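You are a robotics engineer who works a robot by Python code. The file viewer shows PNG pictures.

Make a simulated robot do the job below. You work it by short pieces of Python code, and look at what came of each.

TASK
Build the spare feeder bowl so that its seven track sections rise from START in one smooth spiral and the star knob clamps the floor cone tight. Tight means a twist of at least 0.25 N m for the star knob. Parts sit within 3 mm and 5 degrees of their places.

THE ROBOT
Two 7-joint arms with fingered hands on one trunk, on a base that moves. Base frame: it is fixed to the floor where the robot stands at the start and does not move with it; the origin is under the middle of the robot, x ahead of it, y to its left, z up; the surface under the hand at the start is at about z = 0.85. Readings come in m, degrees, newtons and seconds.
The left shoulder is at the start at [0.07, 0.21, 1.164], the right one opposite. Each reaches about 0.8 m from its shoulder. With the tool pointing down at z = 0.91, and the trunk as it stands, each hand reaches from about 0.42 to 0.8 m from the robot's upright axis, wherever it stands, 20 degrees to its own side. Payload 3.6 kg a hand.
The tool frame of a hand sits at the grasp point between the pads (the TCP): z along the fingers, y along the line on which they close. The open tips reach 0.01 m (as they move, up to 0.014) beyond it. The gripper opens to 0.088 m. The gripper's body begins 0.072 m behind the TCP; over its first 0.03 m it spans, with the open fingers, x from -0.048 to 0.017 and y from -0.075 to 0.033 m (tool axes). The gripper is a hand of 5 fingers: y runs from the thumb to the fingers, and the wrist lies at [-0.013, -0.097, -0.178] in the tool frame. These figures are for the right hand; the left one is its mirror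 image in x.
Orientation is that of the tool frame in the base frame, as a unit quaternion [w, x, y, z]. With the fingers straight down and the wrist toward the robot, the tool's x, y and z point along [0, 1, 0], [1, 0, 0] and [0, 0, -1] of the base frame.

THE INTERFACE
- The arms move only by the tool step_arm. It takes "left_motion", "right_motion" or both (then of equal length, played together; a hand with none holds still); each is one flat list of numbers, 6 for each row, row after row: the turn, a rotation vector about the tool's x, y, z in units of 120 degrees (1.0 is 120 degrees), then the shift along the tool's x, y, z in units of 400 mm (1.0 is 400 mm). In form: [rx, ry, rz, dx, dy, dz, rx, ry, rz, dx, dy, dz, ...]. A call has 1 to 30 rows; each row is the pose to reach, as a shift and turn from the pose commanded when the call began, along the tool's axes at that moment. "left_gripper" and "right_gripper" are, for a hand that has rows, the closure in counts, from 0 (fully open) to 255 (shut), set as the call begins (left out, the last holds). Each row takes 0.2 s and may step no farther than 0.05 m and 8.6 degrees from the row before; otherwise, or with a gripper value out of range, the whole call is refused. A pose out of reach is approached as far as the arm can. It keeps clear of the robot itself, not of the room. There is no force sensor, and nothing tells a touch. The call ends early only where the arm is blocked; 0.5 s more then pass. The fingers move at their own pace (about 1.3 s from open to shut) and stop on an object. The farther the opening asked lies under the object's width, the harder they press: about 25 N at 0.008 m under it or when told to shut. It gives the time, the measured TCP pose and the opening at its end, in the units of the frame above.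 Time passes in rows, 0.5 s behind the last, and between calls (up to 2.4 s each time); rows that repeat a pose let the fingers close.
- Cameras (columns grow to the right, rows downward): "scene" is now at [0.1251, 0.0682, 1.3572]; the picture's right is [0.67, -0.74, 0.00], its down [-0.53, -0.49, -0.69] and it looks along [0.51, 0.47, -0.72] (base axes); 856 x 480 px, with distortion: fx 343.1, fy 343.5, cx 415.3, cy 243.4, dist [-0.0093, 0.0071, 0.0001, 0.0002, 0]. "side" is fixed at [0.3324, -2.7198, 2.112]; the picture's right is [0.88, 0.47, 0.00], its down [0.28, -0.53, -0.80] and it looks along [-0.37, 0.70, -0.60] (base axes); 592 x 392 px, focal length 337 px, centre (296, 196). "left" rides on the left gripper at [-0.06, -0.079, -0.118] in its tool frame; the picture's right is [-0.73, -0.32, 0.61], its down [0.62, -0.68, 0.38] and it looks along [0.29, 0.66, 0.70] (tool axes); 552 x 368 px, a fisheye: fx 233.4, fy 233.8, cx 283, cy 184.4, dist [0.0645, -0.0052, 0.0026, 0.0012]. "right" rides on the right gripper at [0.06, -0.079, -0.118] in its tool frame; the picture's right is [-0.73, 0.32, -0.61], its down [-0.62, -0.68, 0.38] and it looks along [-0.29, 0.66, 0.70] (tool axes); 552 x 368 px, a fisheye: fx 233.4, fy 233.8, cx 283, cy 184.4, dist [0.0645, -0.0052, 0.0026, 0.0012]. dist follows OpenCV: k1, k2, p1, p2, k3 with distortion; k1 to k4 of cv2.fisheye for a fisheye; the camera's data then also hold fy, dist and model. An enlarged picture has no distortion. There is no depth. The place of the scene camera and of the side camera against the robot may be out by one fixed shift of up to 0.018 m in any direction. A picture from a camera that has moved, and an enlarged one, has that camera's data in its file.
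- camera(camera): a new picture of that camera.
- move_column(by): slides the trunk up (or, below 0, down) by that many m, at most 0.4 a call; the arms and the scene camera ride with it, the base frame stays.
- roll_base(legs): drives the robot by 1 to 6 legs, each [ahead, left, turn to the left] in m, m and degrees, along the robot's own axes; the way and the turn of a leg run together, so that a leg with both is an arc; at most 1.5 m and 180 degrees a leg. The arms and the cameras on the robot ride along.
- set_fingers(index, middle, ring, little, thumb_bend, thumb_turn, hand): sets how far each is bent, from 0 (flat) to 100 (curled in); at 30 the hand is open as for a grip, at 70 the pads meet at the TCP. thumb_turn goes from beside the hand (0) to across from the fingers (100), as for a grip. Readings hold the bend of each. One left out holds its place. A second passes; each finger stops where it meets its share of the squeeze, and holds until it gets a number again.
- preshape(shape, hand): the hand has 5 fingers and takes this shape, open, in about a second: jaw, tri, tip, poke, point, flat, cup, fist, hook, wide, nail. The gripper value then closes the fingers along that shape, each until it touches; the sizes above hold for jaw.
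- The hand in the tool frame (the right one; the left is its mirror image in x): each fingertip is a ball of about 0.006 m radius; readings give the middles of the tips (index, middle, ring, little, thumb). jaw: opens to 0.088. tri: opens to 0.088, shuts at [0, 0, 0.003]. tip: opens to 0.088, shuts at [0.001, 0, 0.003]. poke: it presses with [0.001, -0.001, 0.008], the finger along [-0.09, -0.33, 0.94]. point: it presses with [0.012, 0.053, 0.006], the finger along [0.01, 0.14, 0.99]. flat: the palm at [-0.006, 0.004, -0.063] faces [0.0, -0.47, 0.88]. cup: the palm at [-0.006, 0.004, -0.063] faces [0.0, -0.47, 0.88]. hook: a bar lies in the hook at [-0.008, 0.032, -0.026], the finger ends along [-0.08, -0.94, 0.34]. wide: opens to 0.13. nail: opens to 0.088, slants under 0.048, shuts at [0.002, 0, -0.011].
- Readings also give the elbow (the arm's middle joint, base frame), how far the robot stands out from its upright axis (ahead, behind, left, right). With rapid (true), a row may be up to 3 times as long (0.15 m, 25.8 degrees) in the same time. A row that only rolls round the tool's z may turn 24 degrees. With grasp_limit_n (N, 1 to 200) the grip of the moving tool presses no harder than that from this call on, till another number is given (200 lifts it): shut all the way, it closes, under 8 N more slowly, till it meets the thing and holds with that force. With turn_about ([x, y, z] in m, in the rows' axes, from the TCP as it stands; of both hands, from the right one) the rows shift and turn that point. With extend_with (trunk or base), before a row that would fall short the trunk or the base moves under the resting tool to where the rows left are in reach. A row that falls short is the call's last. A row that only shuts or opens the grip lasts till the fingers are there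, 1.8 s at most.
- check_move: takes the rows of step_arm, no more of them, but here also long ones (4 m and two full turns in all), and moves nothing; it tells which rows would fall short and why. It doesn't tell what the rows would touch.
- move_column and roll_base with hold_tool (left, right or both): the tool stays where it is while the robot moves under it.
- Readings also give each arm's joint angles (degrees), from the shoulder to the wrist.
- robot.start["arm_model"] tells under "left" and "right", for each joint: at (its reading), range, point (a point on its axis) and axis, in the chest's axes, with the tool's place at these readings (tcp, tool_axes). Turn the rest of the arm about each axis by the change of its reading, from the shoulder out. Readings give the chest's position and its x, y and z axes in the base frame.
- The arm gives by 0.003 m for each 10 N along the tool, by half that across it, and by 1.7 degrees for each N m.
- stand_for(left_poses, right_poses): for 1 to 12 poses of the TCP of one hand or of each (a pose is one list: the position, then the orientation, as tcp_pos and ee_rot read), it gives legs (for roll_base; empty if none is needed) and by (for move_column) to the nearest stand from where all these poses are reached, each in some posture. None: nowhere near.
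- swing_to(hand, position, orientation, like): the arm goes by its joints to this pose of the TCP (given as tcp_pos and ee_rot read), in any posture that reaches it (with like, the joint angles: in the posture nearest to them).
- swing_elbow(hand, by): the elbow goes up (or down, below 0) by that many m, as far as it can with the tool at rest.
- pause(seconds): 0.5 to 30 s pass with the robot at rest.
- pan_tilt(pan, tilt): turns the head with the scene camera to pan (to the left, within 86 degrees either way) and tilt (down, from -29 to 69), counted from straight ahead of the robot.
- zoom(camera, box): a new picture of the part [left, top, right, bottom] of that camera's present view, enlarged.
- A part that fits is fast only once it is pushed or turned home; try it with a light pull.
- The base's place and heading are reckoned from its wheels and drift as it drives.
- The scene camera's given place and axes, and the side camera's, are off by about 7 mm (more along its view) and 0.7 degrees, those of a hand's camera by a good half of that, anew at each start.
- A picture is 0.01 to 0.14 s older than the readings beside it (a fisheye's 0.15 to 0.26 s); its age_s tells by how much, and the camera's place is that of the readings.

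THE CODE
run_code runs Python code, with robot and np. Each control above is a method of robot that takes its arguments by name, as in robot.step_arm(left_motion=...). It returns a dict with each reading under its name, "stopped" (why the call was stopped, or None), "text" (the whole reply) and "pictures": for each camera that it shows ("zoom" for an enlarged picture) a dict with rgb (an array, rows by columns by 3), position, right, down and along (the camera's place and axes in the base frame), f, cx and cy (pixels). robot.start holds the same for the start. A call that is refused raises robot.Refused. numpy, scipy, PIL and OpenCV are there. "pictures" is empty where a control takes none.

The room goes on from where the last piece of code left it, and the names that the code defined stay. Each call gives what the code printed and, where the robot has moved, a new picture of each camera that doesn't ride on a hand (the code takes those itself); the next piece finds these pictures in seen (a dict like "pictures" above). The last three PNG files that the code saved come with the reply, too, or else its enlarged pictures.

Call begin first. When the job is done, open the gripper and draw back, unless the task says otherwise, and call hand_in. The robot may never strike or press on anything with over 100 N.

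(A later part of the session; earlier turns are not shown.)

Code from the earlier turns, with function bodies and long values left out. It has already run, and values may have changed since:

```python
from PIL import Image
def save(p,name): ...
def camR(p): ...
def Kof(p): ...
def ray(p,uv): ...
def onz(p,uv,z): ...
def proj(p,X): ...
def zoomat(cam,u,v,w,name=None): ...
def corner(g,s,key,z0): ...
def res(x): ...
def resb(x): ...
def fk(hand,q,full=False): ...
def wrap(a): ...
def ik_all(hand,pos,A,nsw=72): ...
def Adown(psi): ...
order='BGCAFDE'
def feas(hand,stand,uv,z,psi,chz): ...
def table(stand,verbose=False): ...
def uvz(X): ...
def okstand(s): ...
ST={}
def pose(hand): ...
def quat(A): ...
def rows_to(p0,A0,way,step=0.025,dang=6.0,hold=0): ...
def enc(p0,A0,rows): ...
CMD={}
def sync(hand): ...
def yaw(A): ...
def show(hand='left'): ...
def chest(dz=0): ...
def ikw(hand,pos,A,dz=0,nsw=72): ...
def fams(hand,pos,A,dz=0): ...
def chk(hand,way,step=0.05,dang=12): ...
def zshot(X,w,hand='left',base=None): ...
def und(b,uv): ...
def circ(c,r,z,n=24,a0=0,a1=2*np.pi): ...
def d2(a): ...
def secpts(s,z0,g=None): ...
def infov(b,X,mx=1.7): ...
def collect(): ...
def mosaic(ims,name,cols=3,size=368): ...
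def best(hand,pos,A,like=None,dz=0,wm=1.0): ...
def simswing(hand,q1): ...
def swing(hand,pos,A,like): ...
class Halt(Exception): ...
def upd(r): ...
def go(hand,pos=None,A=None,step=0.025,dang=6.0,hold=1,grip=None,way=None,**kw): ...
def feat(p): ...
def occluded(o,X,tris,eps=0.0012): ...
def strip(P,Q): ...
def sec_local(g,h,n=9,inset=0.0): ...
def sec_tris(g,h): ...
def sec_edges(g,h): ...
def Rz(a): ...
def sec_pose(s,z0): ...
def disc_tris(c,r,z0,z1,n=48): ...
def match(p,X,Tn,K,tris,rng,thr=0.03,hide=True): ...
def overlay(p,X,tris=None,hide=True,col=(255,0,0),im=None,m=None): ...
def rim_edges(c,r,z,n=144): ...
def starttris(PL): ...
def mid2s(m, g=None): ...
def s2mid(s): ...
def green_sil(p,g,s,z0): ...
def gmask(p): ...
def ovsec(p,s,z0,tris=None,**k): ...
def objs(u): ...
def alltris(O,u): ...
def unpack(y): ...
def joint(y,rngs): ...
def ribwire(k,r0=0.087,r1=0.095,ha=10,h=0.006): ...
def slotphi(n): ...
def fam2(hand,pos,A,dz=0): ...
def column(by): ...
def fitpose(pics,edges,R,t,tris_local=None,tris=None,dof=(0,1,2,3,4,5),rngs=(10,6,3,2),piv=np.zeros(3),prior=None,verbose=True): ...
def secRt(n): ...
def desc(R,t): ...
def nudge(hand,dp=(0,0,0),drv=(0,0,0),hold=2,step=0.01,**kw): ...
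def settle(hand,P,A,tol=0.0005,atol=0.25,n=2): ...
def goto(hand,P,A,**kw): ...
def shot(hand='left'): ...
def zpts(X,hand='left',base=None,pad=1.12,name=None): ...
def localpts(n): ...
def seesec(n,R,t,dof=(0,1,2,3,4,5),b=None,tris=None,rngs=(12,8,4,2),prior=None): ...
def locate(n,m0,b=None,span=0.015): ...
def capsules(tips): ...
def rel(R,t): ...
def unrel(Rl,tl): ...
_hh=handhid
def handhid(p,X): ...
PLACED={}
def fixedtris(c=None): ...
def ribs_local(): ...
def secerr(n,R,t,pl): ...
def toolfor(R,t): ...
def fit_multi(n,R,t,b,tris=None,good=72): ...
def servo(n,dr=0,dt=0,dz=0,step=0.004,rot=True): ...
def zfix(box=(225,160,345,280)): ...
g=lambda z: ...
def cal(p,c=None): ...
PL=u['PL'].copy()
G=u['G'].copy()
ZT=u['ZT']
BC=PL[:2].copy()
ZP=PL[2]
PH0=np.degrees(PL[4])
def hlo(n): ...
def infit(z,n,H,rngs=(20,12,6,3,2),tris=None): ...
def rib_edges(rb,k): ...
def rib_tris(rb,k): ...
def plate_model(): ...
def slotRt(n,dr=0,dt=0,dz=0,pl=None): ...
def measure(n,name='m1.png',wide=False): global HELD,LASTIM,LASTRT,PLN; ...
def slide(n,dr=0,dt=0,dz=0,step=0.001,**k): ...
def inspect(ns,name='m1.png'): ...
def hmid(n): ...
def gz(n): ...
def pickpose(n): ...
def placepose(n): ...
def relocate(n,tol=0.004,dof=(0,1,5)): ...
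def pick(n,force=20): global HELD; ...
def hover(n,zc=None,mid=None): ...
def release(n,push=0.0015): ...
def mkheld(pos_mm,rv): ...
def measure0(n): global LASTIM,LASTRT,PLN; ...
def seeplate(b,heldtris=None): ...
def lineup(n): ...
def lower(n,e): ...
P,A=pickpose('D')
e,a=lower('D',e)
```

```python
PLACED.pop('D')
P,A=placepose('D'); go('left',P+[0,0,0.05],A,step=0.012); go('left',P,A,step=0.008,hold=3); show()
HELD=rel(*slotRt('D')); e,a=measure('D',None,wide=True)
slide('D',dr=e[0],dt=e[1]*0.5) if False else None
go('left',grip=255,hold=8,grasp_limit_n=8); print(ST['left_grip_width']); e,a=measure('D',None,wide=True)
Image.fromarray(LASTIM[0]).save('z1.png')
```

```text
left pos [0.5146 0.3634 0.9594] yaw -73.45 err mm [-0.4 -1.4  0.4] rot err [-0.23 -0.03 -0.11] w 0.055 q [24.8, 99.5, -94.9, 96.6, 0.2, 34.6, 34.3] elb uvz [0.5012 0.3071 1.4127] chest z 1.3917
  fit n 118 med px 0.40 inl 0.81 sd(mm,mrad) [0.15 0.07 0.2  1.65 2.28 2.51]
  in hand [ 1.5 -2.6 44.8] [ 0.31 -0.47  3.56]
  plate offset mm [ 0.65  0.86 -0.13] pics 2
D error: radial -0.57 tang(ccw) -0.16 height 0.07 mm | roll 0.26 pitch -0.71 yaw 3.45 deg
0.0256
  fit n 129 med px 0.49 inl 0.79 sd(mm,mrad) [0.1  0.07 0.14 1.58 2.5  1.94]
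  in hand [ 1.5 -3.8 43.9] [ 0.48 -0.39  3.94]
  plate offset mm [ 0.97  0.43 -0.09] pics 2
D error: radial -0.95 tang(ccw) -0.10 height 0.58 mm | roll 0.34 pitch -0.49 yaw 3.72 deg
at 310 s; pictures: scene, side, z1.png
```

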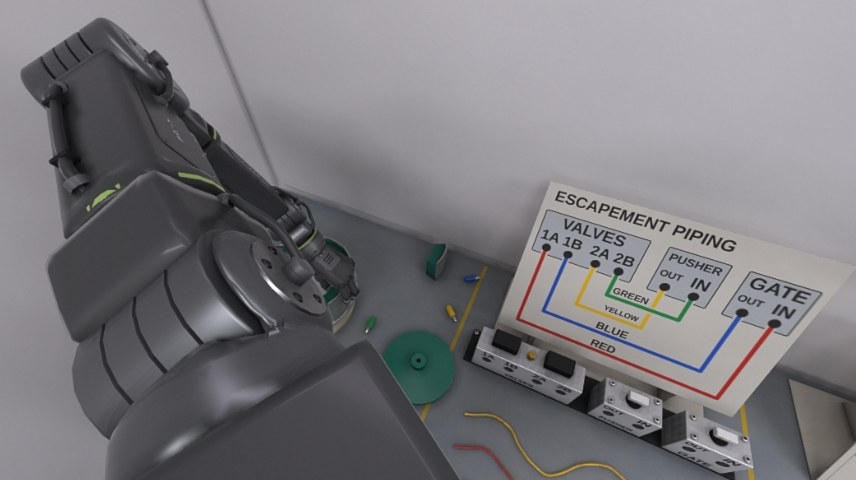

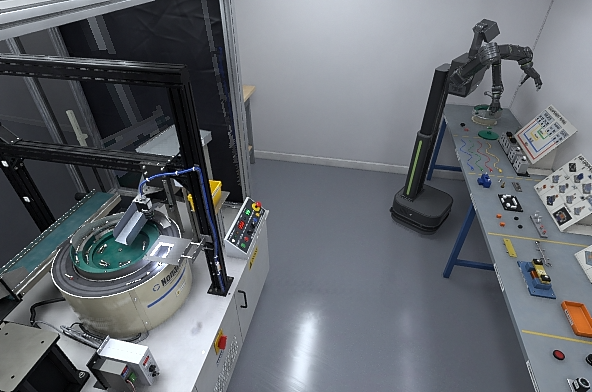

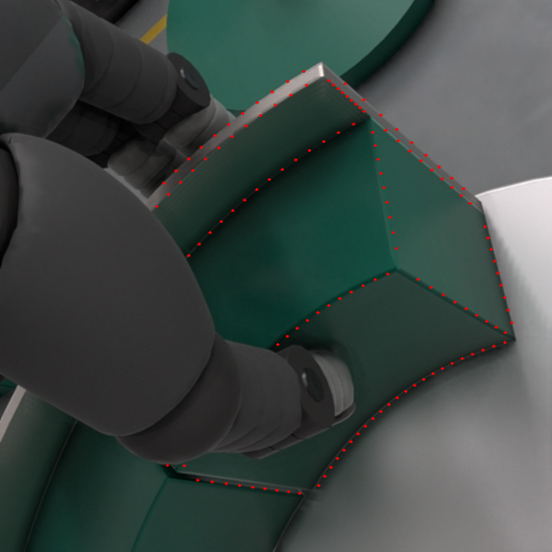

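```python
def straighten(n,e,a,it=3):
    for i in range(it):
        if abs(a[2])<0.7 and abs(e[0])<0.0006: break
        R=Rz(np.radians(slotphi(n))); nudge('left',R@[-0.7*e[0],0,0],[0,0,-a[2]],dang=1.5); e,a=measure(n,None,wide=True)
    return e,a
e,a=straighten('D',e,a); show()
go('left',grip=165,hold=3); print(ST['left_grip_width']); e,a=measure('D',None,wide=True)
go('left',grip=110,hold=4); print(ST['left_grip_width']); e,a=measure('D',None,wide=True)
Image.fromarray(LASTIM[0]).save('z1.png')
```

```text
fit n 132 med px 0.41 inl 0.71 sd(mm,mrad) [0.11 0.07 0.17 1.74 2.12 2.25]
  in hand [ 1.3 -3.4 44.1] [ 0.52 -0.63  5.07]
  plate offset mm [ 0.18  0.42 -0.1 ] pics 2
D error: radial -1.13 tang(ccw) -0.02 height 0.45 mm | roll 0.24 pitch -0.73 yaw 1.15 deg
  fit n 134 med px 0.40 inl 0.75 sd(mm,mrad) [0.1  0.07 0.13 1.59 2.34 1.93]
  in hand [ 1.5 -4.1 43.5] [ 0.61 -0.42  5.73]
  plate offset mm [ 0.6   0.71 -0.05] pics 2
D error: radial -1.35 tang(ccw) -0.28 height 0.65 mm | roll 0.45 pitch -0.54 yaw 0.78 deg
  fit n 135 med px 0.53 inl 0.84 sd(mm,mrad) [0.09 0.07 0.17 1.55 1.93 1.92]
  in hand [ 1.5 -3.5 44.5] [ 0.53 -0.41  4.25]
  plate offset mm [ 0.15  1.17 -0.07] pics 2
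D error: radial -0.32 tang(ccw) 0.35 height 0.52 mm | roll 0.24 pitch -0.62 yaw -1.38 deg
left pos [0.5147 0.3628 0.9596] yaw -78.98 err mm [-0.9  0.3  0.6] rot err [-0.25  0.21  0.  ] w 0.0256 q [23.7, 98.6, -92.3, 95.3, -6.4, 37.2, 36.5] elb uvz [0.5036 0.3066 1.4052] chest z 1.3907
0.0307
  fit n 132 med px 0.44 inl 0.82 sd(mm,mrad) [0.09 0.07 0.17 1.55 1.91 1.97]
  in hand [ 0.9 -3.9 44.3] [ 0.46 -0.36  4.42]
  plate offset mm [ 0.36  0.52 -0.08] pics 2
D error: radial -0.40 tang(ccw) 0.57 height 0.43 mm | roll 0.05 pitch -0.56 yaw -1.45 deg
0.0505
  fit n 124 med px 0.39 inl 0.77 sd(mm,mrad) [0.12 0.07 0.18 1.74 1.98 2.4 ]
  in hand [ 0.5 -4.2 44.6] [0.07 1.62 4.55]
  plate offset mm [ 1.13  0.   -0.1 ] pics 2
D error: radial -0.68 tang(ccw) 0.46 height 1.40 mm | roll 0.08 pitch 1.26 yaw -1.20 deg
at 316 s; pictures: scene, side, z1.png
```

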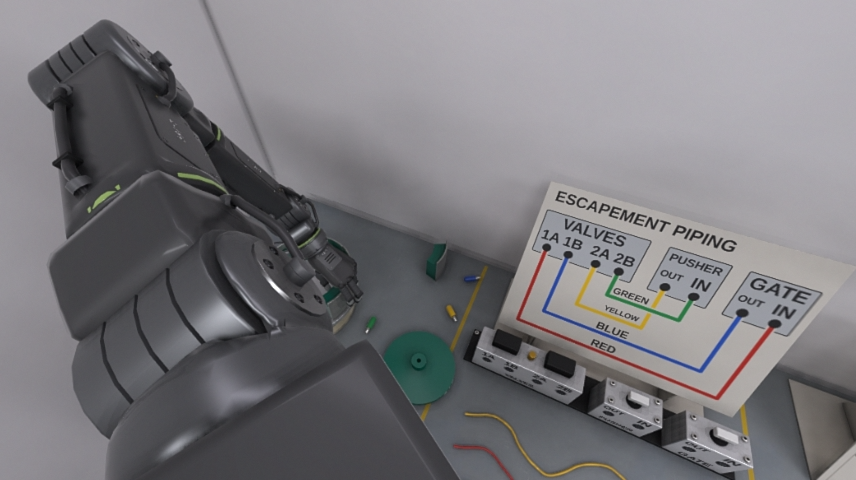

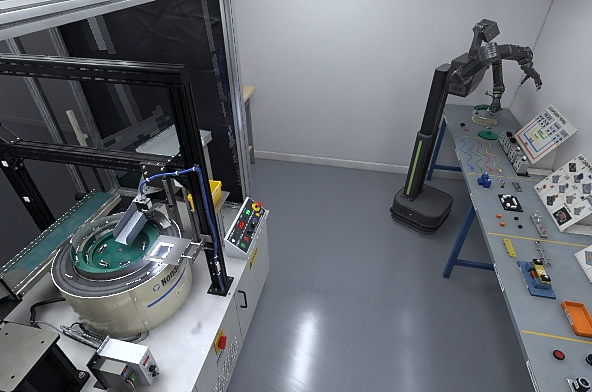

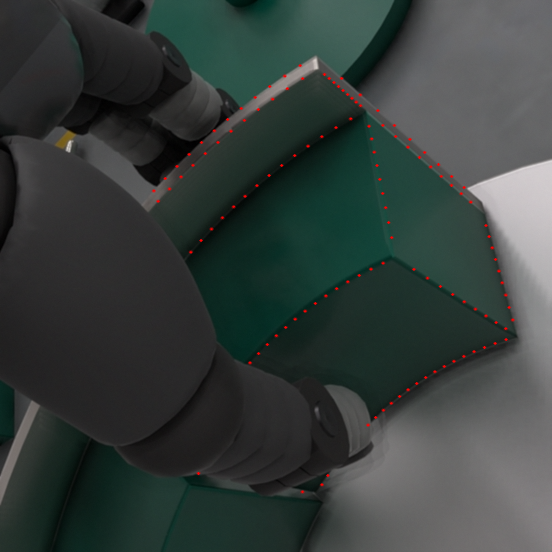

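```python
p,A=CMD['left']; p=p+A@[0,-0.002,0]; go('left',p,step=0.002); go('left',p+[0,0,0.035],step=0.006); go('left',p+[0,0,0.08]+A@[0.02,-0.02,0],Adown(slotphi('D')),step=0.015,hold=3); show()
PLACED['D']=True; b=inspect(['D'])
```

```text
left pos [0.5326 0.3864 1.038 ] yaw -73.45 err mm [ 1.5 -1.5 -1. ] rot err [-0.68 -0.1  -0.11] w 0.0505 q [23.3, 110.6, -86.3, 100.2, -6.5, 42.7, 44.6] elb uvz [0.4821 0.3066 1.4665] chest z 1.3911
  plate offset mm [ 0.35 -0.81 -0.04] pics 1
  fit n 196 med px 0.28 inl 0.99 sd(mm,mrad) [0.11 0.09 0.18 1.95 2.13 1.69]
D error: radial -0.33 tang(ccw) 0.38 height 0.06 mm | roll 0.03 pitch -0.50 yaw -1.77 deg
at 320 s; pictures: scene, side, m1.png
```

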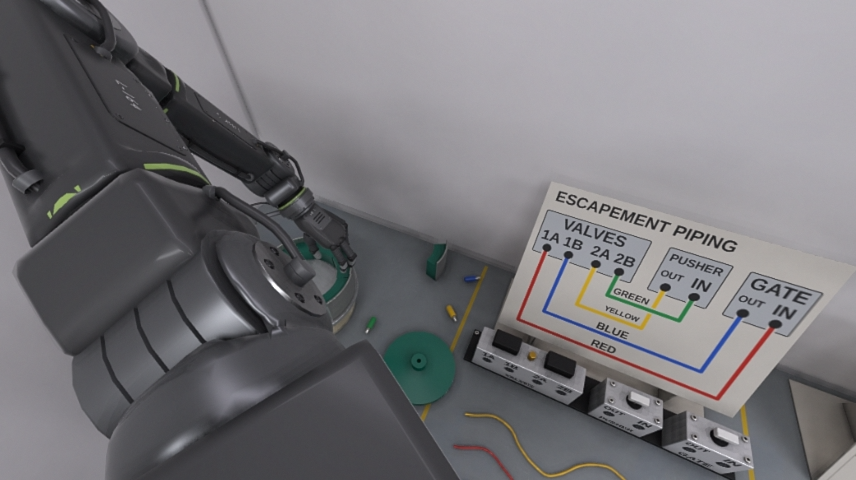

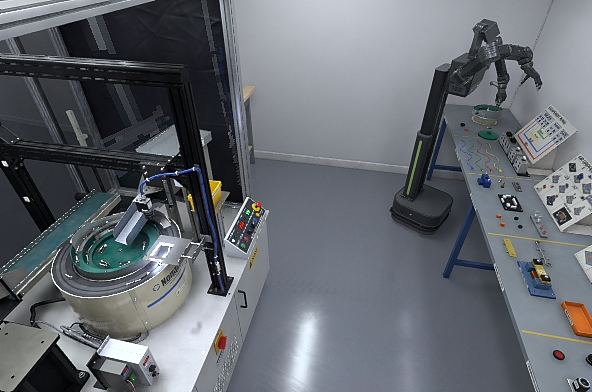

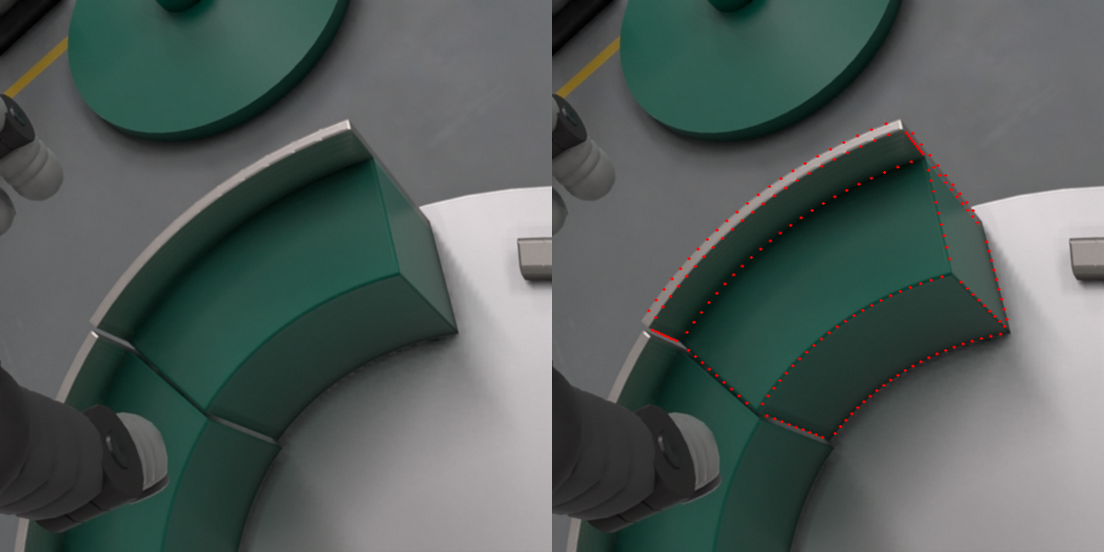

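```python
P,A=pickpose('E'); go('left',way=[(np.r_[0.56,0.37,1.09],Adown(-70)),(np.r_[P[:2]+[-0.02,0.02],1.09],A)],step=0.02,hold=2,grip=115); show()
r=column(-0.06); show(); im=relocate('E',0.006)
P,A=pickpose('E'); P2,A2=placepose('E')
r=chk('left',[(P+[0,0,0.05],A),(P,A),(np.r_[P[:2],1.065],A),(np.r_[P2[:2],1.065],A2),(P2,A2)],step=0.035,dang=8)
Image.fromarray(im).save('z1.png')
```

```text
left pos [0.7483 0.3198 1.0904] yaw -67.51 err mm [ 1.3 -0.2  0.4] rot err [-0.38  0.16 -0.06] w 0.0478 q [10.7, 82.2, -24.1, 81.7, -59.0, 60.7, 106.1] elb uvz [0.5438 0.278  1.3439] chest z 1.3903
left pos [0.7484 0.3202 1.0293] yaw -67.51 err mm [0. 0. 0.] rot err [0. 0. 0.] w 0.0478 q [13.0, 82.9, -27.1, 81.7, -58.0, 60.1, 105.7] elb uvz [0.542  0.2777 1.2862] chest z 1.3306
E mid [0.7674 0.3009 0.8431] phi -67.40 pitch 0.00 roll 0.00 shift mm [0.3 0.8 0. ] matched 179
every row is in reach
left fingertips at the last pose, as now bent (base frame): [[0.422, 0.348, 0.962], [0.435, 0.341, 0.963], [0.464, 0.366, 1.012], [0.473, 0.363, 1.018], [0.457, 0.397, 0.963]]
at 325 s; pictures: scene, side, z1.png
```

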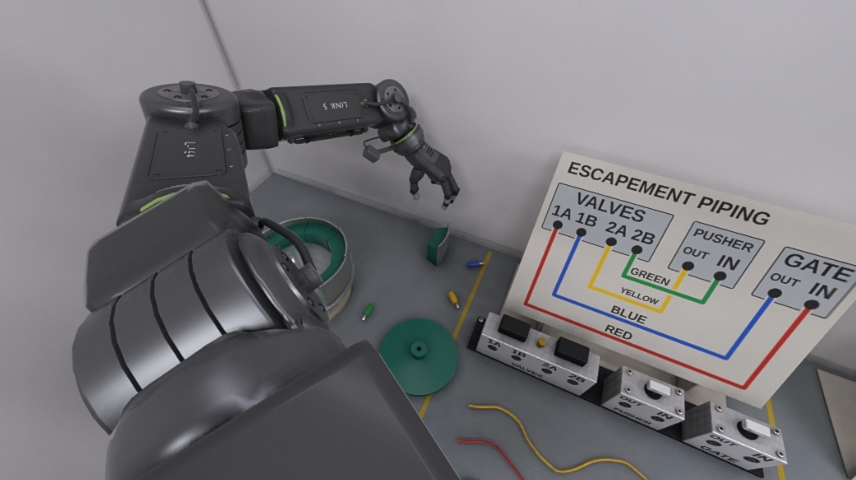

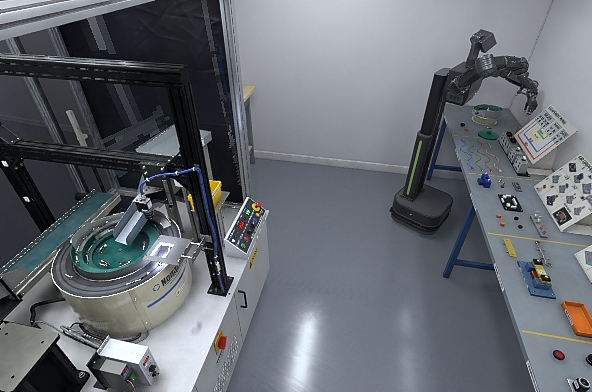

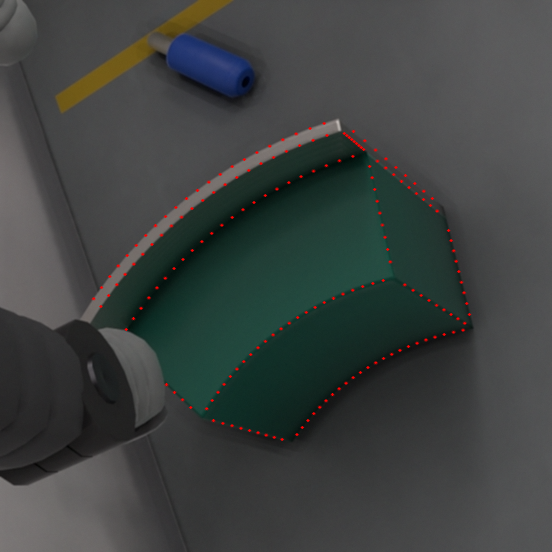

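```python
R0,t0=secRt('E'); b=shot(); z=zpts(localpts('E')@R0.T+t0,base=b,pad=1.4)
w=uvz(onz(cal(z),[(40,120),(180,540)],ZT)); print('table back edge',w, 'pick',uvz(pickpose('E')[0]))
assert w[:,0].min()>0.895
pick('E')
```

```text
table back edge [[ 0.89   -0.0415  0.8431]
 [ 0.8908  0.1048  0.8431]] pick [0.8214 0.0677 0.8945]
Traceback (most recent call last):
  File "code83", line 4, in <module>
    assert w[:,0].min()>0.895
           ^^^^^^^^^^^^^^^^^^
AssertionError
at 325 s; pictures: 721_zoom.png
```

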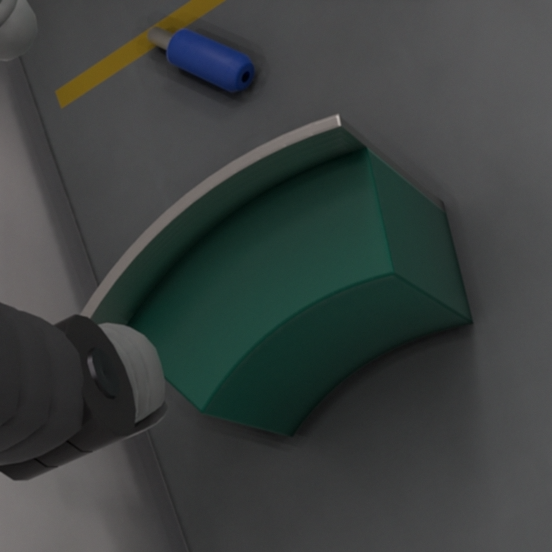

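```python
pick('E')
```

```text
E mid [0.7668 0.3004 0.8431] phi -67.44 pitch 0.00 roll 0.00 shift mm [-0.6 -0.5  0. ] matched 152
left pos [0.7668 0.299  0.897 ] yaw -67.63 err mm [ 0.  -1.4  2.5] rot err [-0.05 -0.36 -0.19] w 0.0478 q [20.3, 61.4, -33.2, 61.7, -69.9, 58.9, 95.7] elb uvz [0.5567 0.2231 1.1893] chest z 1.329
E mid [0.7675 0.3    0.8431] phi -67.10 pitch 0.00 roll 0.00 shift mm [ 0.7 -0.4  0. ] matched 120
width 0.0225 [-0.0066  0.0173  0.0028  0.0069  0.0166  0.0034  0.0002 -0.0217  0.0019]
  fit n 135 med px 0.51 inl 0.81 sd(mm,mrad) [0.09 0.07 0.18 1.44 1.9  2.2 ]
  in hand [ 0.4 -1.9 52.2] [-0.09  0.33  0.22]
left pos [0.7666 0.3004 0.9557] yaw -67.63 err mm [-0.2  0.   1.2] rot err [ 0.    0.   -0.19] w 0.0222 q [19.5, 69.4, -32.1, 72.1, -68.0, 59.7, 103.4] elb uvz [0.5571 0.2491 1.2224] chest z 1.3301
at 335 s; pictures: scene, side, m1.png
```

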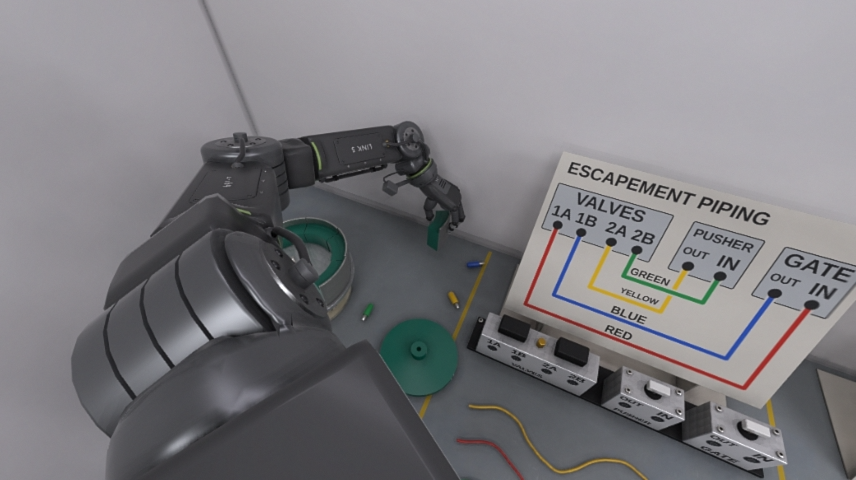

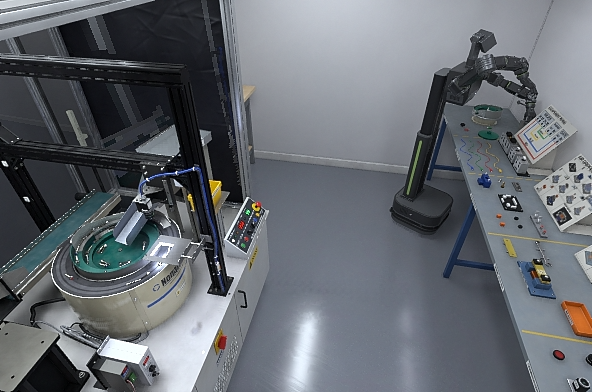

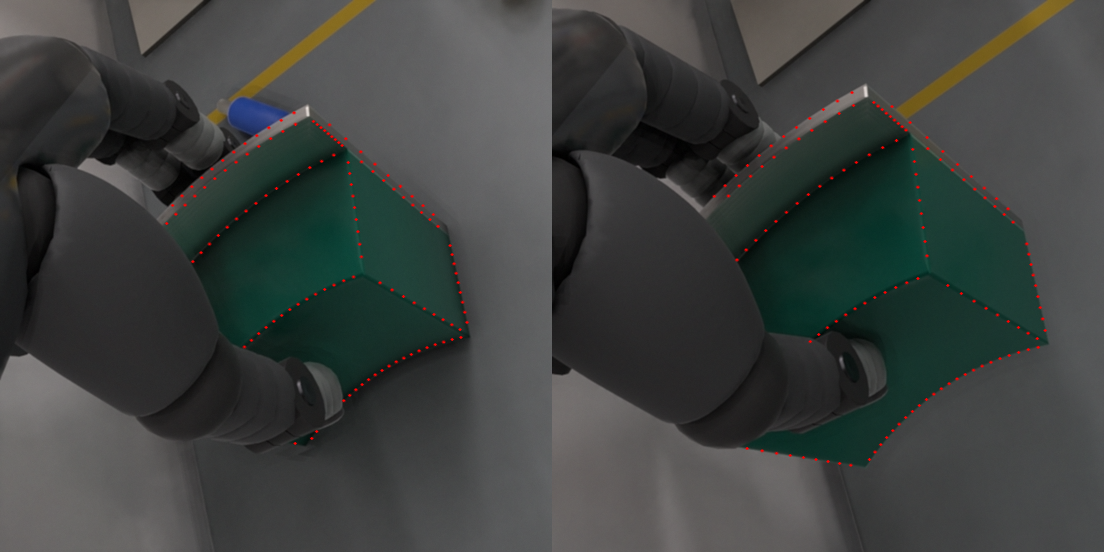

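```python
n='E'; zc=1.065
P,A=toolfor(*slotRt(n,dr=0.008,dt=0,dz=hlo(n)+0.022)); p,A0=CMD['left']
go('left',way=[(np.r_[p[:2]+[-0.02,0],zc],A0),(np.r_[P[:2],zc],A)],step=0.015,dang=5); go('left',P,A,step=0.008,hold=3); show()
e,a=measure(n,None,wide=True)
assert abs(e[0]-0.008)<0.005 and abs(e[1])<0.005 and np.abs(a).max()<5
servo(n,0.008,0,0.068); e,a=measure(n,None,wide=True)
assert abs(e[0]-0.008)<0.002 and abs(e[1])<0.0015
servo(n,0.007,0,0.035,rot=False); e,a=measure(n,None,wide=True)
servo(n,0.005,0,0.012,rot=False); e,a=measure(n,None,wide=True); show()
mosaic([LASTIM[0],LASTIM[-1]],'m1.png',2,500)
```

```text
left pos [0.4397 0.3642 1.0411] yaw -118.71 err mm [ 1.3  0.3 -1.7] rot err [-0.17 -0.19 -0.16] w 0.0211 q [22.2, 124.1, -82.7, 116.7, -34.2, 57.1, 29.9] elb uvz [0.4468 0.2949 1.4723] chest z 1.3297
  fit n 131 med px 0.41 inl 0.84 sd(mm,mrad) [0.08 0.07 0.17 1.23 1.81 2.04]
  in hand [-0.9 -2.2 52.2] [-0.38  0.35  0.66]
  plate offset mm [ 0.94 -0.37 -0.03] pics 1
E error: radial 7.05 tang(ccw) -1.12 height 74.27 mm | roll -0.04 pitch -0.04 yaw 0.28 deg
  fit n 130 med px 0.43 inl 0.82 sd(mm,mrad) [0.08 0.07 0.17 1.22 1.83 2.05]
  in hand [-0.9 -2.1 52.2] [-0.38  0.37  0.71]
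  plate offset mm [0.63 0.22 0.05] pics 1
E error: radial 7.74 tang(ccw) -0.86 height 67.13 mm | roll -0.01 pitch -0.13 yaw -0.04 deg
  fit n 131 med px 0.36 inl 0.83 sd(mm,mrad) [0.08 0.06 0.16 1.22 1.61 1.97]
  in hand [-0.2 -2.1 52.3] [-0.32  0.41  0.28]
  plate offset mm [ 0.7   0.49 -0.03] pics 2
E error: radial 6.36 tang(ccw) 2.19 height 36.17 mm | roll 0.05 pitch -0.09 yaw -0.56 deg
  fit n 130 med px 0.34 inl 0.85 sd(mm,mrad) [0.08 0.07 0.17 1.3  1.64 1.95]
  in hand [-0.2 -2.  52.5] [-0.35  0.47  0.28]
  plate offset mm [ 0.33  0.09 -0.  ] pics 2
E error: radial 5.86 tang(ccw) -0.66 height 12.07 mm | roll 0.02 pitch -0.03 yaw -0.57 deg
left pos [0.4395 0.3661 0.9793] yaw -119.19 err mm [ 0.8  1.1 -1. ] rot err [-0.29 -0.1  -0.35] w 0.0213 q [20.2, 113.7, -85.7, 110.8, -35.8, 51.1, 28.6] elb uvz [0.4792 0.3037 1.4234] chest z 1.3297
at 348 s; pictures: scene, side, m1.png
```

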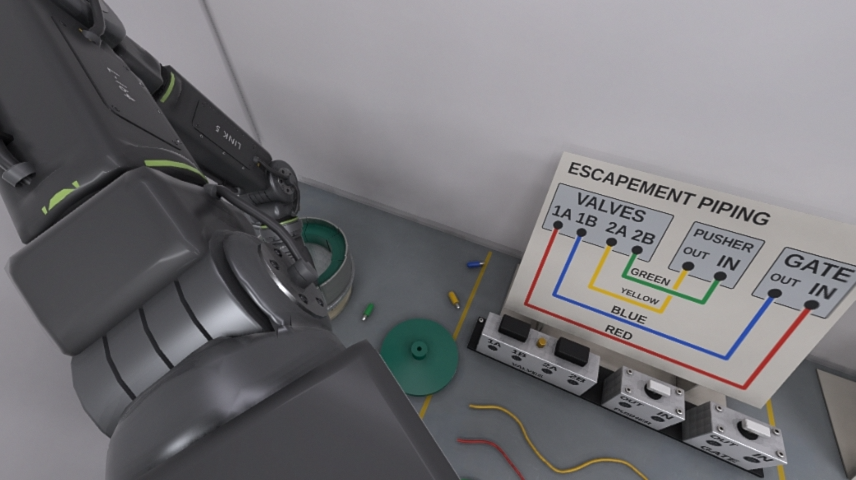

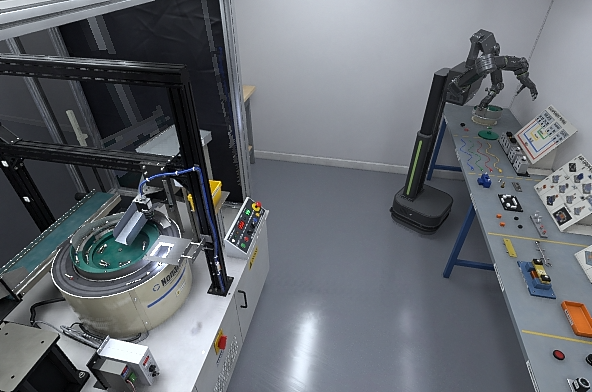

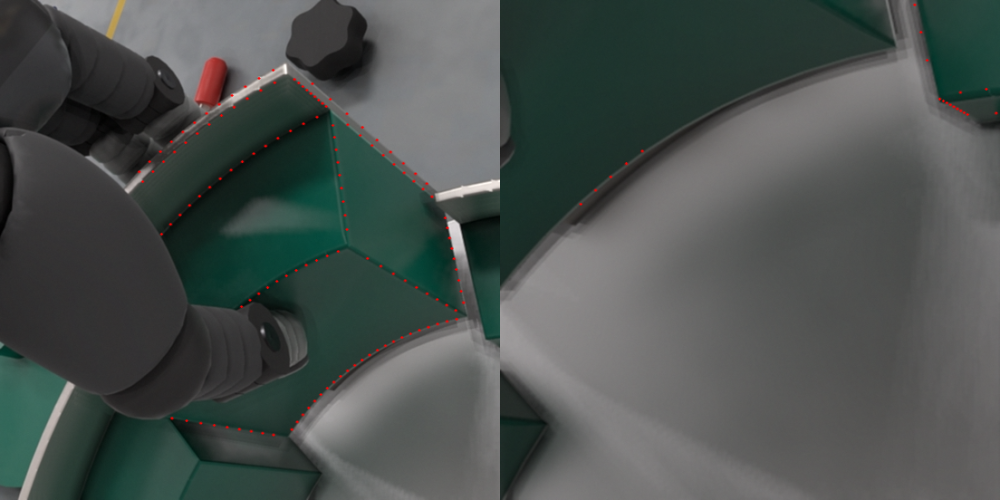

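```python
def seeplate(b,heldtris=None):
    c=np.r_[BC,ZP]; q=cal(b); E,Tl=plate_model(); pics=[]
    for m in PLACED:
        R=Rz(np.radians(slotphi(m))); X,Tn,K=sec_edges(G,hlo(m)); keep=np.arange(23) if m in FOOT else np.arange(0)
        E=(np.vstack([E[0],X[keep]@R.T]),np.vstack([E[1],Tn[keep]@R.T]),np.r_[E[2],K[keep]])
    T=fixedtris() if heldtris is None else np.concatenate([fixedtris(),heldtris])
    for k in range(8):
        a=np.radians(PH0-45*k); h=0.013 if k==0 else (hlo(order[k-1])+0.008 if order[k-1] in PLACED else 0)
        X=np.vstack([circ(BC,r,ZP+z,9,a-0.39,a+0.39) for r,z in((0.076,0),(0.08,h),(0.105,h),(PL[3],0))])
        cc=(X-q['position'])@camR(q); n=cc[:,:2]/np.maximum(cc[:,2:],1e-3); uv=proj(q,X)
        vis=(np.abs(n).max(1)<1.9)&(cc[:,2]>0.02)&(uv[:,1]<364)&(uv[:,0]<548)&~_hh(b,X)&~occluded(q['position'],X,T)
        if vis.sum()>=6: p=zpts(X[vis],base=b,pad=1.15); p['usegreen']=False; pics.append(p)
    R,t=fitpose(pics,E,np.eye(3),c,Tl,heldtris,rngs=(12,6,3,2),prior=[0.0004,0.0004,0.00012,0.0005,0.0005,0.0005],verbose=False)
    print('  plate offset mm',np.round((t-c)*1000,2),'pics',len(pics))
    TT=Tl@R.T+t if heldtris is None else np.concatenate([Tl@R.T+t,heldtris])
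    return (R,t),[overlay(p,E[0]@R.T+t,TT) for p in pics]
FOOT=''
e,a=measure(n,None)
servo(n,0.0,0.0,0.0105,step=0.0012,rot=False); e,a=measure(n,None,wide=True); show()
if np.abs(e[:2]).max()>0.0007: servo(n,0.0,0.0,0.01,step=0.0012,rot=False); e,a=measure(n,None,wide=True); show()
mosaic(LASTIM[:4],'m1.png',2,450)
assert np.abs(e[:2]).max()<0.0015 and np.abs(a).max()<2.5
e,a=lower(n,e)
```

```text
fit n 132 med px 0.37 inl 0.86 sd(mm,mrad) [0.08 0.07 0.17 1.29 1.63 1.94]
  in hand [-0.2 -2.  52.6] [-0.35  0.48  0.27]
  plate offset mm [ 0.63  0.34 -0.3 ] pics 4
E error: radial 6.24 tang(ccw) -0.82 height 12.35 mm | roll 0.01 pitch -0.03 yaw -0.59 deg
  fit n 128 med px 0.44 inl 0.77 sd(mm,mrad) [0.08 0.08 0.17 1.73 1.76 1.82]
  in hand [-0.3 -2.  52.5] [-0.77  0.53  0.21]
  plate offset mm [ 0.84  0.35 -0.06] pics 5
E error: radial 1.04 tang(ccw) 0.72 height 9.81 mm | roll -0.40 pitch 0.04 yaw -0.63 deg
left pos [0.4436 0.3699 0.977 ] yaw -119.19 err mm [ 1.2 -0.2 -1.4] rot err [-0.29 -0.1  -0.35] w 0.0213 q [20.2, 113.0, -85.5, 109.2, -35.5, 52.0, 28.2] elb uvz [0.4774 0.3032 1.4202] chest z 1.3297
  fit n 131 med px 0.37 inl 0.81 sd(mm,mrad) [0.08 0.08 0.17 1.44 1.67 2.05]
  in hand [ 0.4 -2.  52.4] [-0.03  0.43 -0.52]
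  plate offset mm [0.57 0.18 0.31] pics 6
E error: radial -1.33 tang(ccw) 0.13 height 11.61 mm | roll 0.36 pitch -0.05 yaw -1.37 deg
left pos [0.4433 0.3724 0.979 ] yaw -119.19 err mm [1.  1.1 0.4] rot err [-0.29 -0.1  -0.35] w 0.0213 q [20.3, 113.1, -85.6, 108.9, -35.4, 52.3, 27.9] elb uvz [0.4783 0.3087 1.42  ] chest z 1.3297
  fit n 125 med px 0.34 inl 0.86 sd(mm,mrad) [0.09 0.07 0.18 1.35 1.69 2.07]
  in hand [ 0.6 -2.  52.4] [ 0.03  0.44 -0.58]
  plate offset mm [ 0.23 -0.73 -0.  ] pics 5
E error: radial -1.13 tang(ccw) 0.83 height 7.74 mm | roll 0.40 pitch -0.04 yaw -1.41 deg
left pos [0.4433 0.3711 0.9748] yaw -119.19 err mm [ 1.  -0.2  0.2] rot err [-0.29 -0.1  -0.35] w 0.0213 q [20.2, 112.5, -85.7, 108.5, -35.4, 52.0, 27.8] elb uvz [0.4794 0.3048 1.4158] chest z 1.3297
  fit n 126 med px 0.50 inl 0.67 sd(mm,mrad) [0.1  0.11 0.18 2.02 1.91 2.74]
  in hand [ 0.4 -2.1 51.4] [-0.21 -0.38  1.47]
  plate offset mm [ 1.52 -0.03  0.17] pics 5
E error: radial -0.68 tang(ccw) 0.66 height 3.66 mm | roll 0.18 pitch -0.97 yaw 0.64 deg
left pos [0.4444 0.3714 0.97  ] yaw -119.19 err mm [ 2.1  0.1 -0.6] rot err [-0.4  -0.07 -0.35] w 0.0219 q [20.1, 111.6, -85.9, 107.9, -35.4, 51.7, 27.7] elb uvz [0.4829 0.3077 1.4107] chest z 1.3297
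  fit n 124 med px 0.42 inl 0.85 sd(mm,mrad) [0.09 0.11 0.16 1.84 1.85 2.34]
  in hand [ 0.7 -2.8 51.5] [0.26 0.4  1.6 ]
  plate offset mm [ 1.21 -0.    0.26] pics 3
E error: radial -1.40 tang(ccw) 0.60 height 0.49 mm | roll 0.63 pitch -0.08 yaw 0.76 deg
left pos [0.4438 0.3715 0.967 ] yaw -119.19 err mm [1.5 0.2 0.4] rot err [-0.29 -0.1  -0.35] w 0.0219 q [20.0, 111.1, -86.1, 107.5, -35.4, 51.5, 27.5] elb uvz [0.4836 0.3077 1.4104] chest z 1.3297
  fit n 124 med px 0.39 inl 0.81 sd(mm,mrad) [0.09 0.1  0.16 1.83 1.86 2.4 ]
  in hand [ 0.6 -3.  51.3] [0.21 0.47 1.58]
  plate offset mm [ 1.17 -0.06  0.3 ] pics 3
E error: radial -1.41 tang(ccw) 0.59 height 0.50 mm | roll 0.58 pitch -0.01 yaw 0.75 deg
left pos [0.4437 0.3712 0.9668] yaw -119.19 err mm [ 1.4 -0.1  1.9] rot err [-0.29 -0.1  -0.35] w 0.0219 q [20.0, 111.1, -86.1, 107.6, -35.4, 51.3, 27.5] elb uvz [0.4836 0.3077 1.4104] chest z 1.3298
at 356 s; pictures: scene, side, m1.png, z1.png
```

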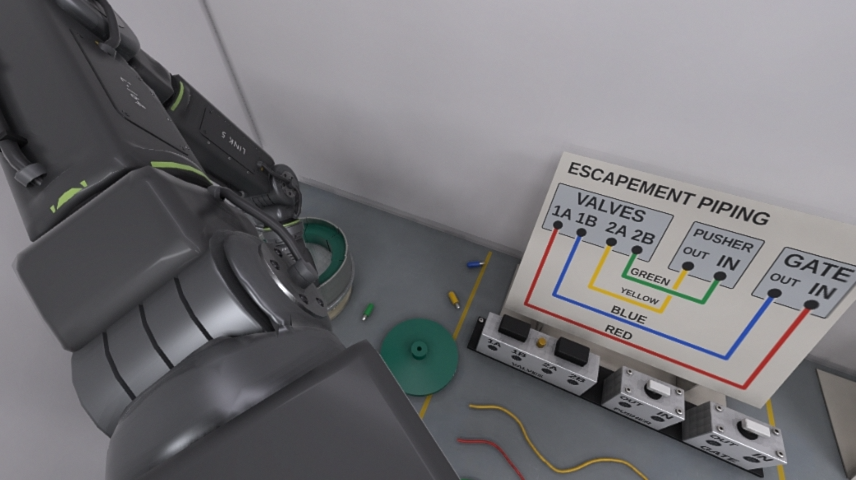

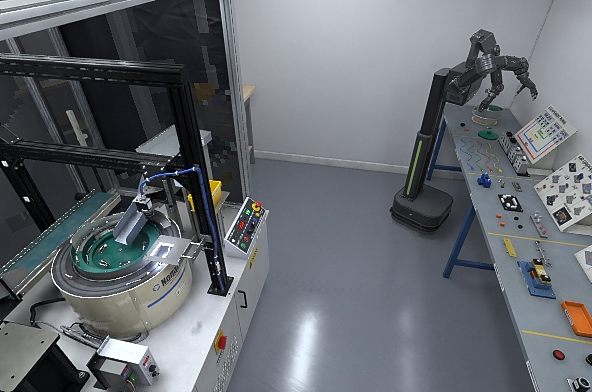

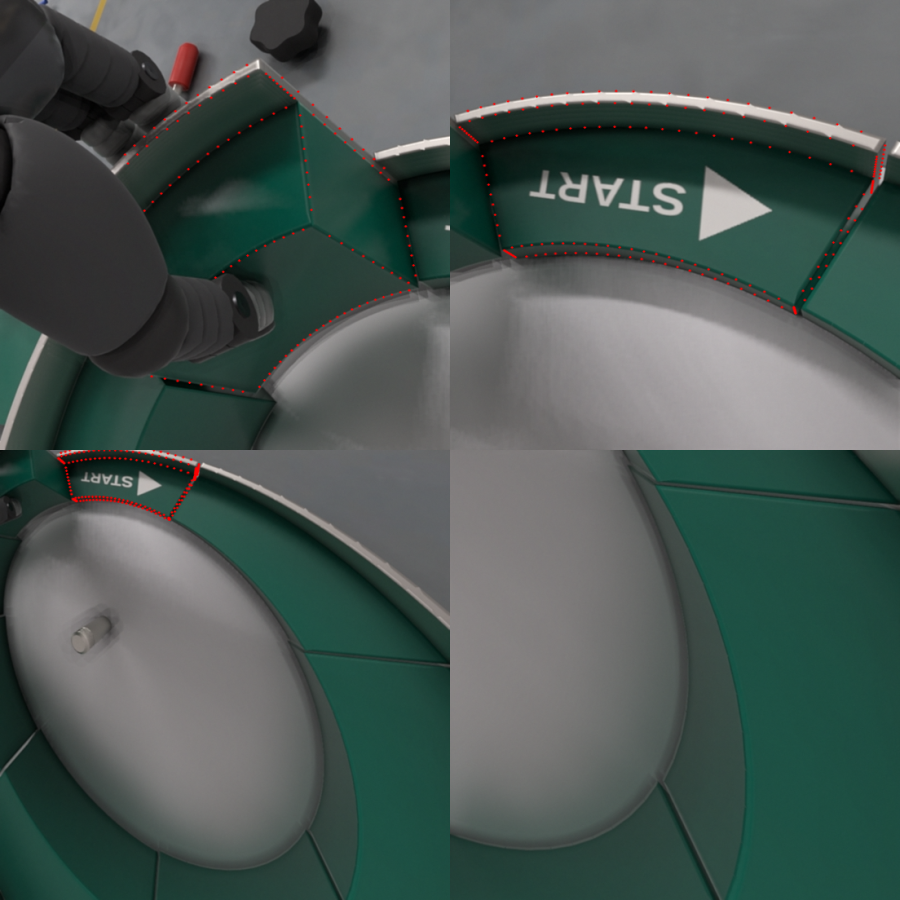

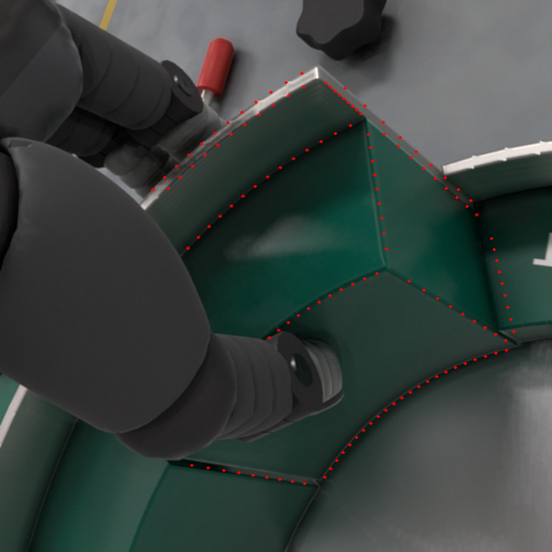

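```python
slide(n,dz=0.0012); slide(n,dr=0.0009); e,a=measure(n,None,wide=True)
go('left',grip=255,hold=2,grasp_limit_n=8); go('left',grip=165,hold=3); go('left',grip=110,hold=4); e,a=measure(n,None,wide=True)
p,A=CMD['left']; go('left',p+[0,0,0.035],step=0.006); go('left',p+[0,0,0.085]+A@[0.02,-0.02,0],step=0.015,hold=3); show()
PLACED['E']=True; b=inspect(['E'],None)
go('left',np.r_[BC,1.09]+A@[0.05,0.03,0],step=0.015,hold=3); show()
b=inspect(list(order),None)
z=zpts(np.vstack([circ(BC,0.115,ZP),circ(BC,0.115,ZP+0.06)]),base=b,name='z1.png'); save(b,'left.png')
```

```text
fit n 120 med px 0.37 inl 0.80 sd(mm,mrad) [0.12 0.13 0.21 2.38 2.01 3.14]
  in hand [ 0.5 -3.1 51.3] [0.12 0.61 1.49]
  plate offset mm [1.57 0.3  0.2 ] pics 3
E error: radial -1.54 tang(ccw) 0.52 height 1.56 mm | roll 0.50 pitch 0.12 yaw 0.65 deg
  fit n 103 med px 0.43 inl 0.79 sd(mm,mrad) [0.14 0.09 0.19 1.81 1.88 2.95]
  in hand [ 2.7 -2.3 51.5] [1.32 1.59 1.28]
  plate offset mm [1.96 0.02 0.09] pics 4
E error: radial 0.99 tang(ccw) 3.07 height 0.59 mm | roll 1.86 pitch 0.90 yaw 0.33 deg
left pos [0.471  0.3798 1.0496] yaw -119.19 err mm [ 2.   1.4 -1.5] rot err [-0.29 -0.1  -0.35] w 0.0522 q [22.2, 121.5, -77.5, 110.5, -34.1, 63.1, 32.2] elb uvz [0.4582 0.2967 1.4583] chest z 1.3301
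  plate offset mm [ 0.75  0.22 -0.03] pics 6
  fit n 181 med px 0.46 inl 0.83 sd(mm,mrad) [0.13 0.15 0.22 2.72 2.01 2.06]
E error: radial -0.19 tang(ccw) -0.01 height -0.96 mm | roll -0.16 pitch 0.74 yaw -1.23 deg
left pos [0.518  0.4034 1.0894] yaw -119.19 err mm [ 0.6 -1.  -0.9] rot err [-0.29 -0.1  -0.35] w 0.0522 q [21.3, 119.9, -67.6, 100.7, -32.7, 74.8, 35.2] elb uvz [0.4664 0.2972 1.4537] chest z 1.3302
  plate offset mm [-0.64 -0.95  0.38] pics 8
  fit n 171 med px 0.34 inl 0.87 sd(mm,mrad) [0.15 0.17 0.44 5.96 4.13 2.16]
B error: radial 0.21 tang(ccw) -0.39 height 1.27 mm | roll -0.03 pitch -0.01 yaw 0.19 deg
  fit n 186 med px 0.33 inl 0.86 sd(mm,mrad) [0.06 0.08 0.27 3.65 2.29 0.97]
G error: radial 0.07 tang(ccw) 0.51 height 2.83 mm | roll 1.42 pitch -0.46 yaw 0.99 deg
  fit n 134 med px 0.28 inl 0.85 sd(mm,mrad) [ 0.12  0.39  0.73 13.12  4.4   1.87]
C error: radial 2.57 tang(ccw) 0.06 height 5.38 mm | roll -0.96 pitch -4.27 yaw 0.85 deg
  fit n 160 med px 0.18 inl 0.95 sd(mm,mrad) [0.09 0.25 0.31 6.37 2.43 1.83]
A error: radial 0.24 tang(ccw) 0.89 height 1.79 mm | roll -0.07 pitch -0.30 yaw -0.93 deg
  fit n 144 med px 0.23 inl 1.00 sd(mm,mrad) [0.11 0.24 0.3  5.   2.01 2.46]
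F error: radial -0.27 tang(ccw) 1.16 height 1.74 mm | roll 0.22 pitch -0.45 yaw -1.44 deg
  fit n 147 med px 0.42 inl 0.86 sd(mm,mrad) [0.16 0.22 0.27 4.51 2.37 3.2 ]
D error: radial -0.70 tang(ccw) 1.00 height 1.47 mm | roll 1.20 pitch -0.58 yaw -1.43 deg
  fit n 191 med px 0.36 inl 0.84 sd(mm,mrad) [0.14 0.12 0.22 2.53 1.91 2.23]
E error: radial -0.89 tang(ccw) 0.25 height 0.14 mm | roll 0.12 pitch 0.87 yaw -1.13 deg
at 367 s; pictures: scene, side, z1.png, left.png
```

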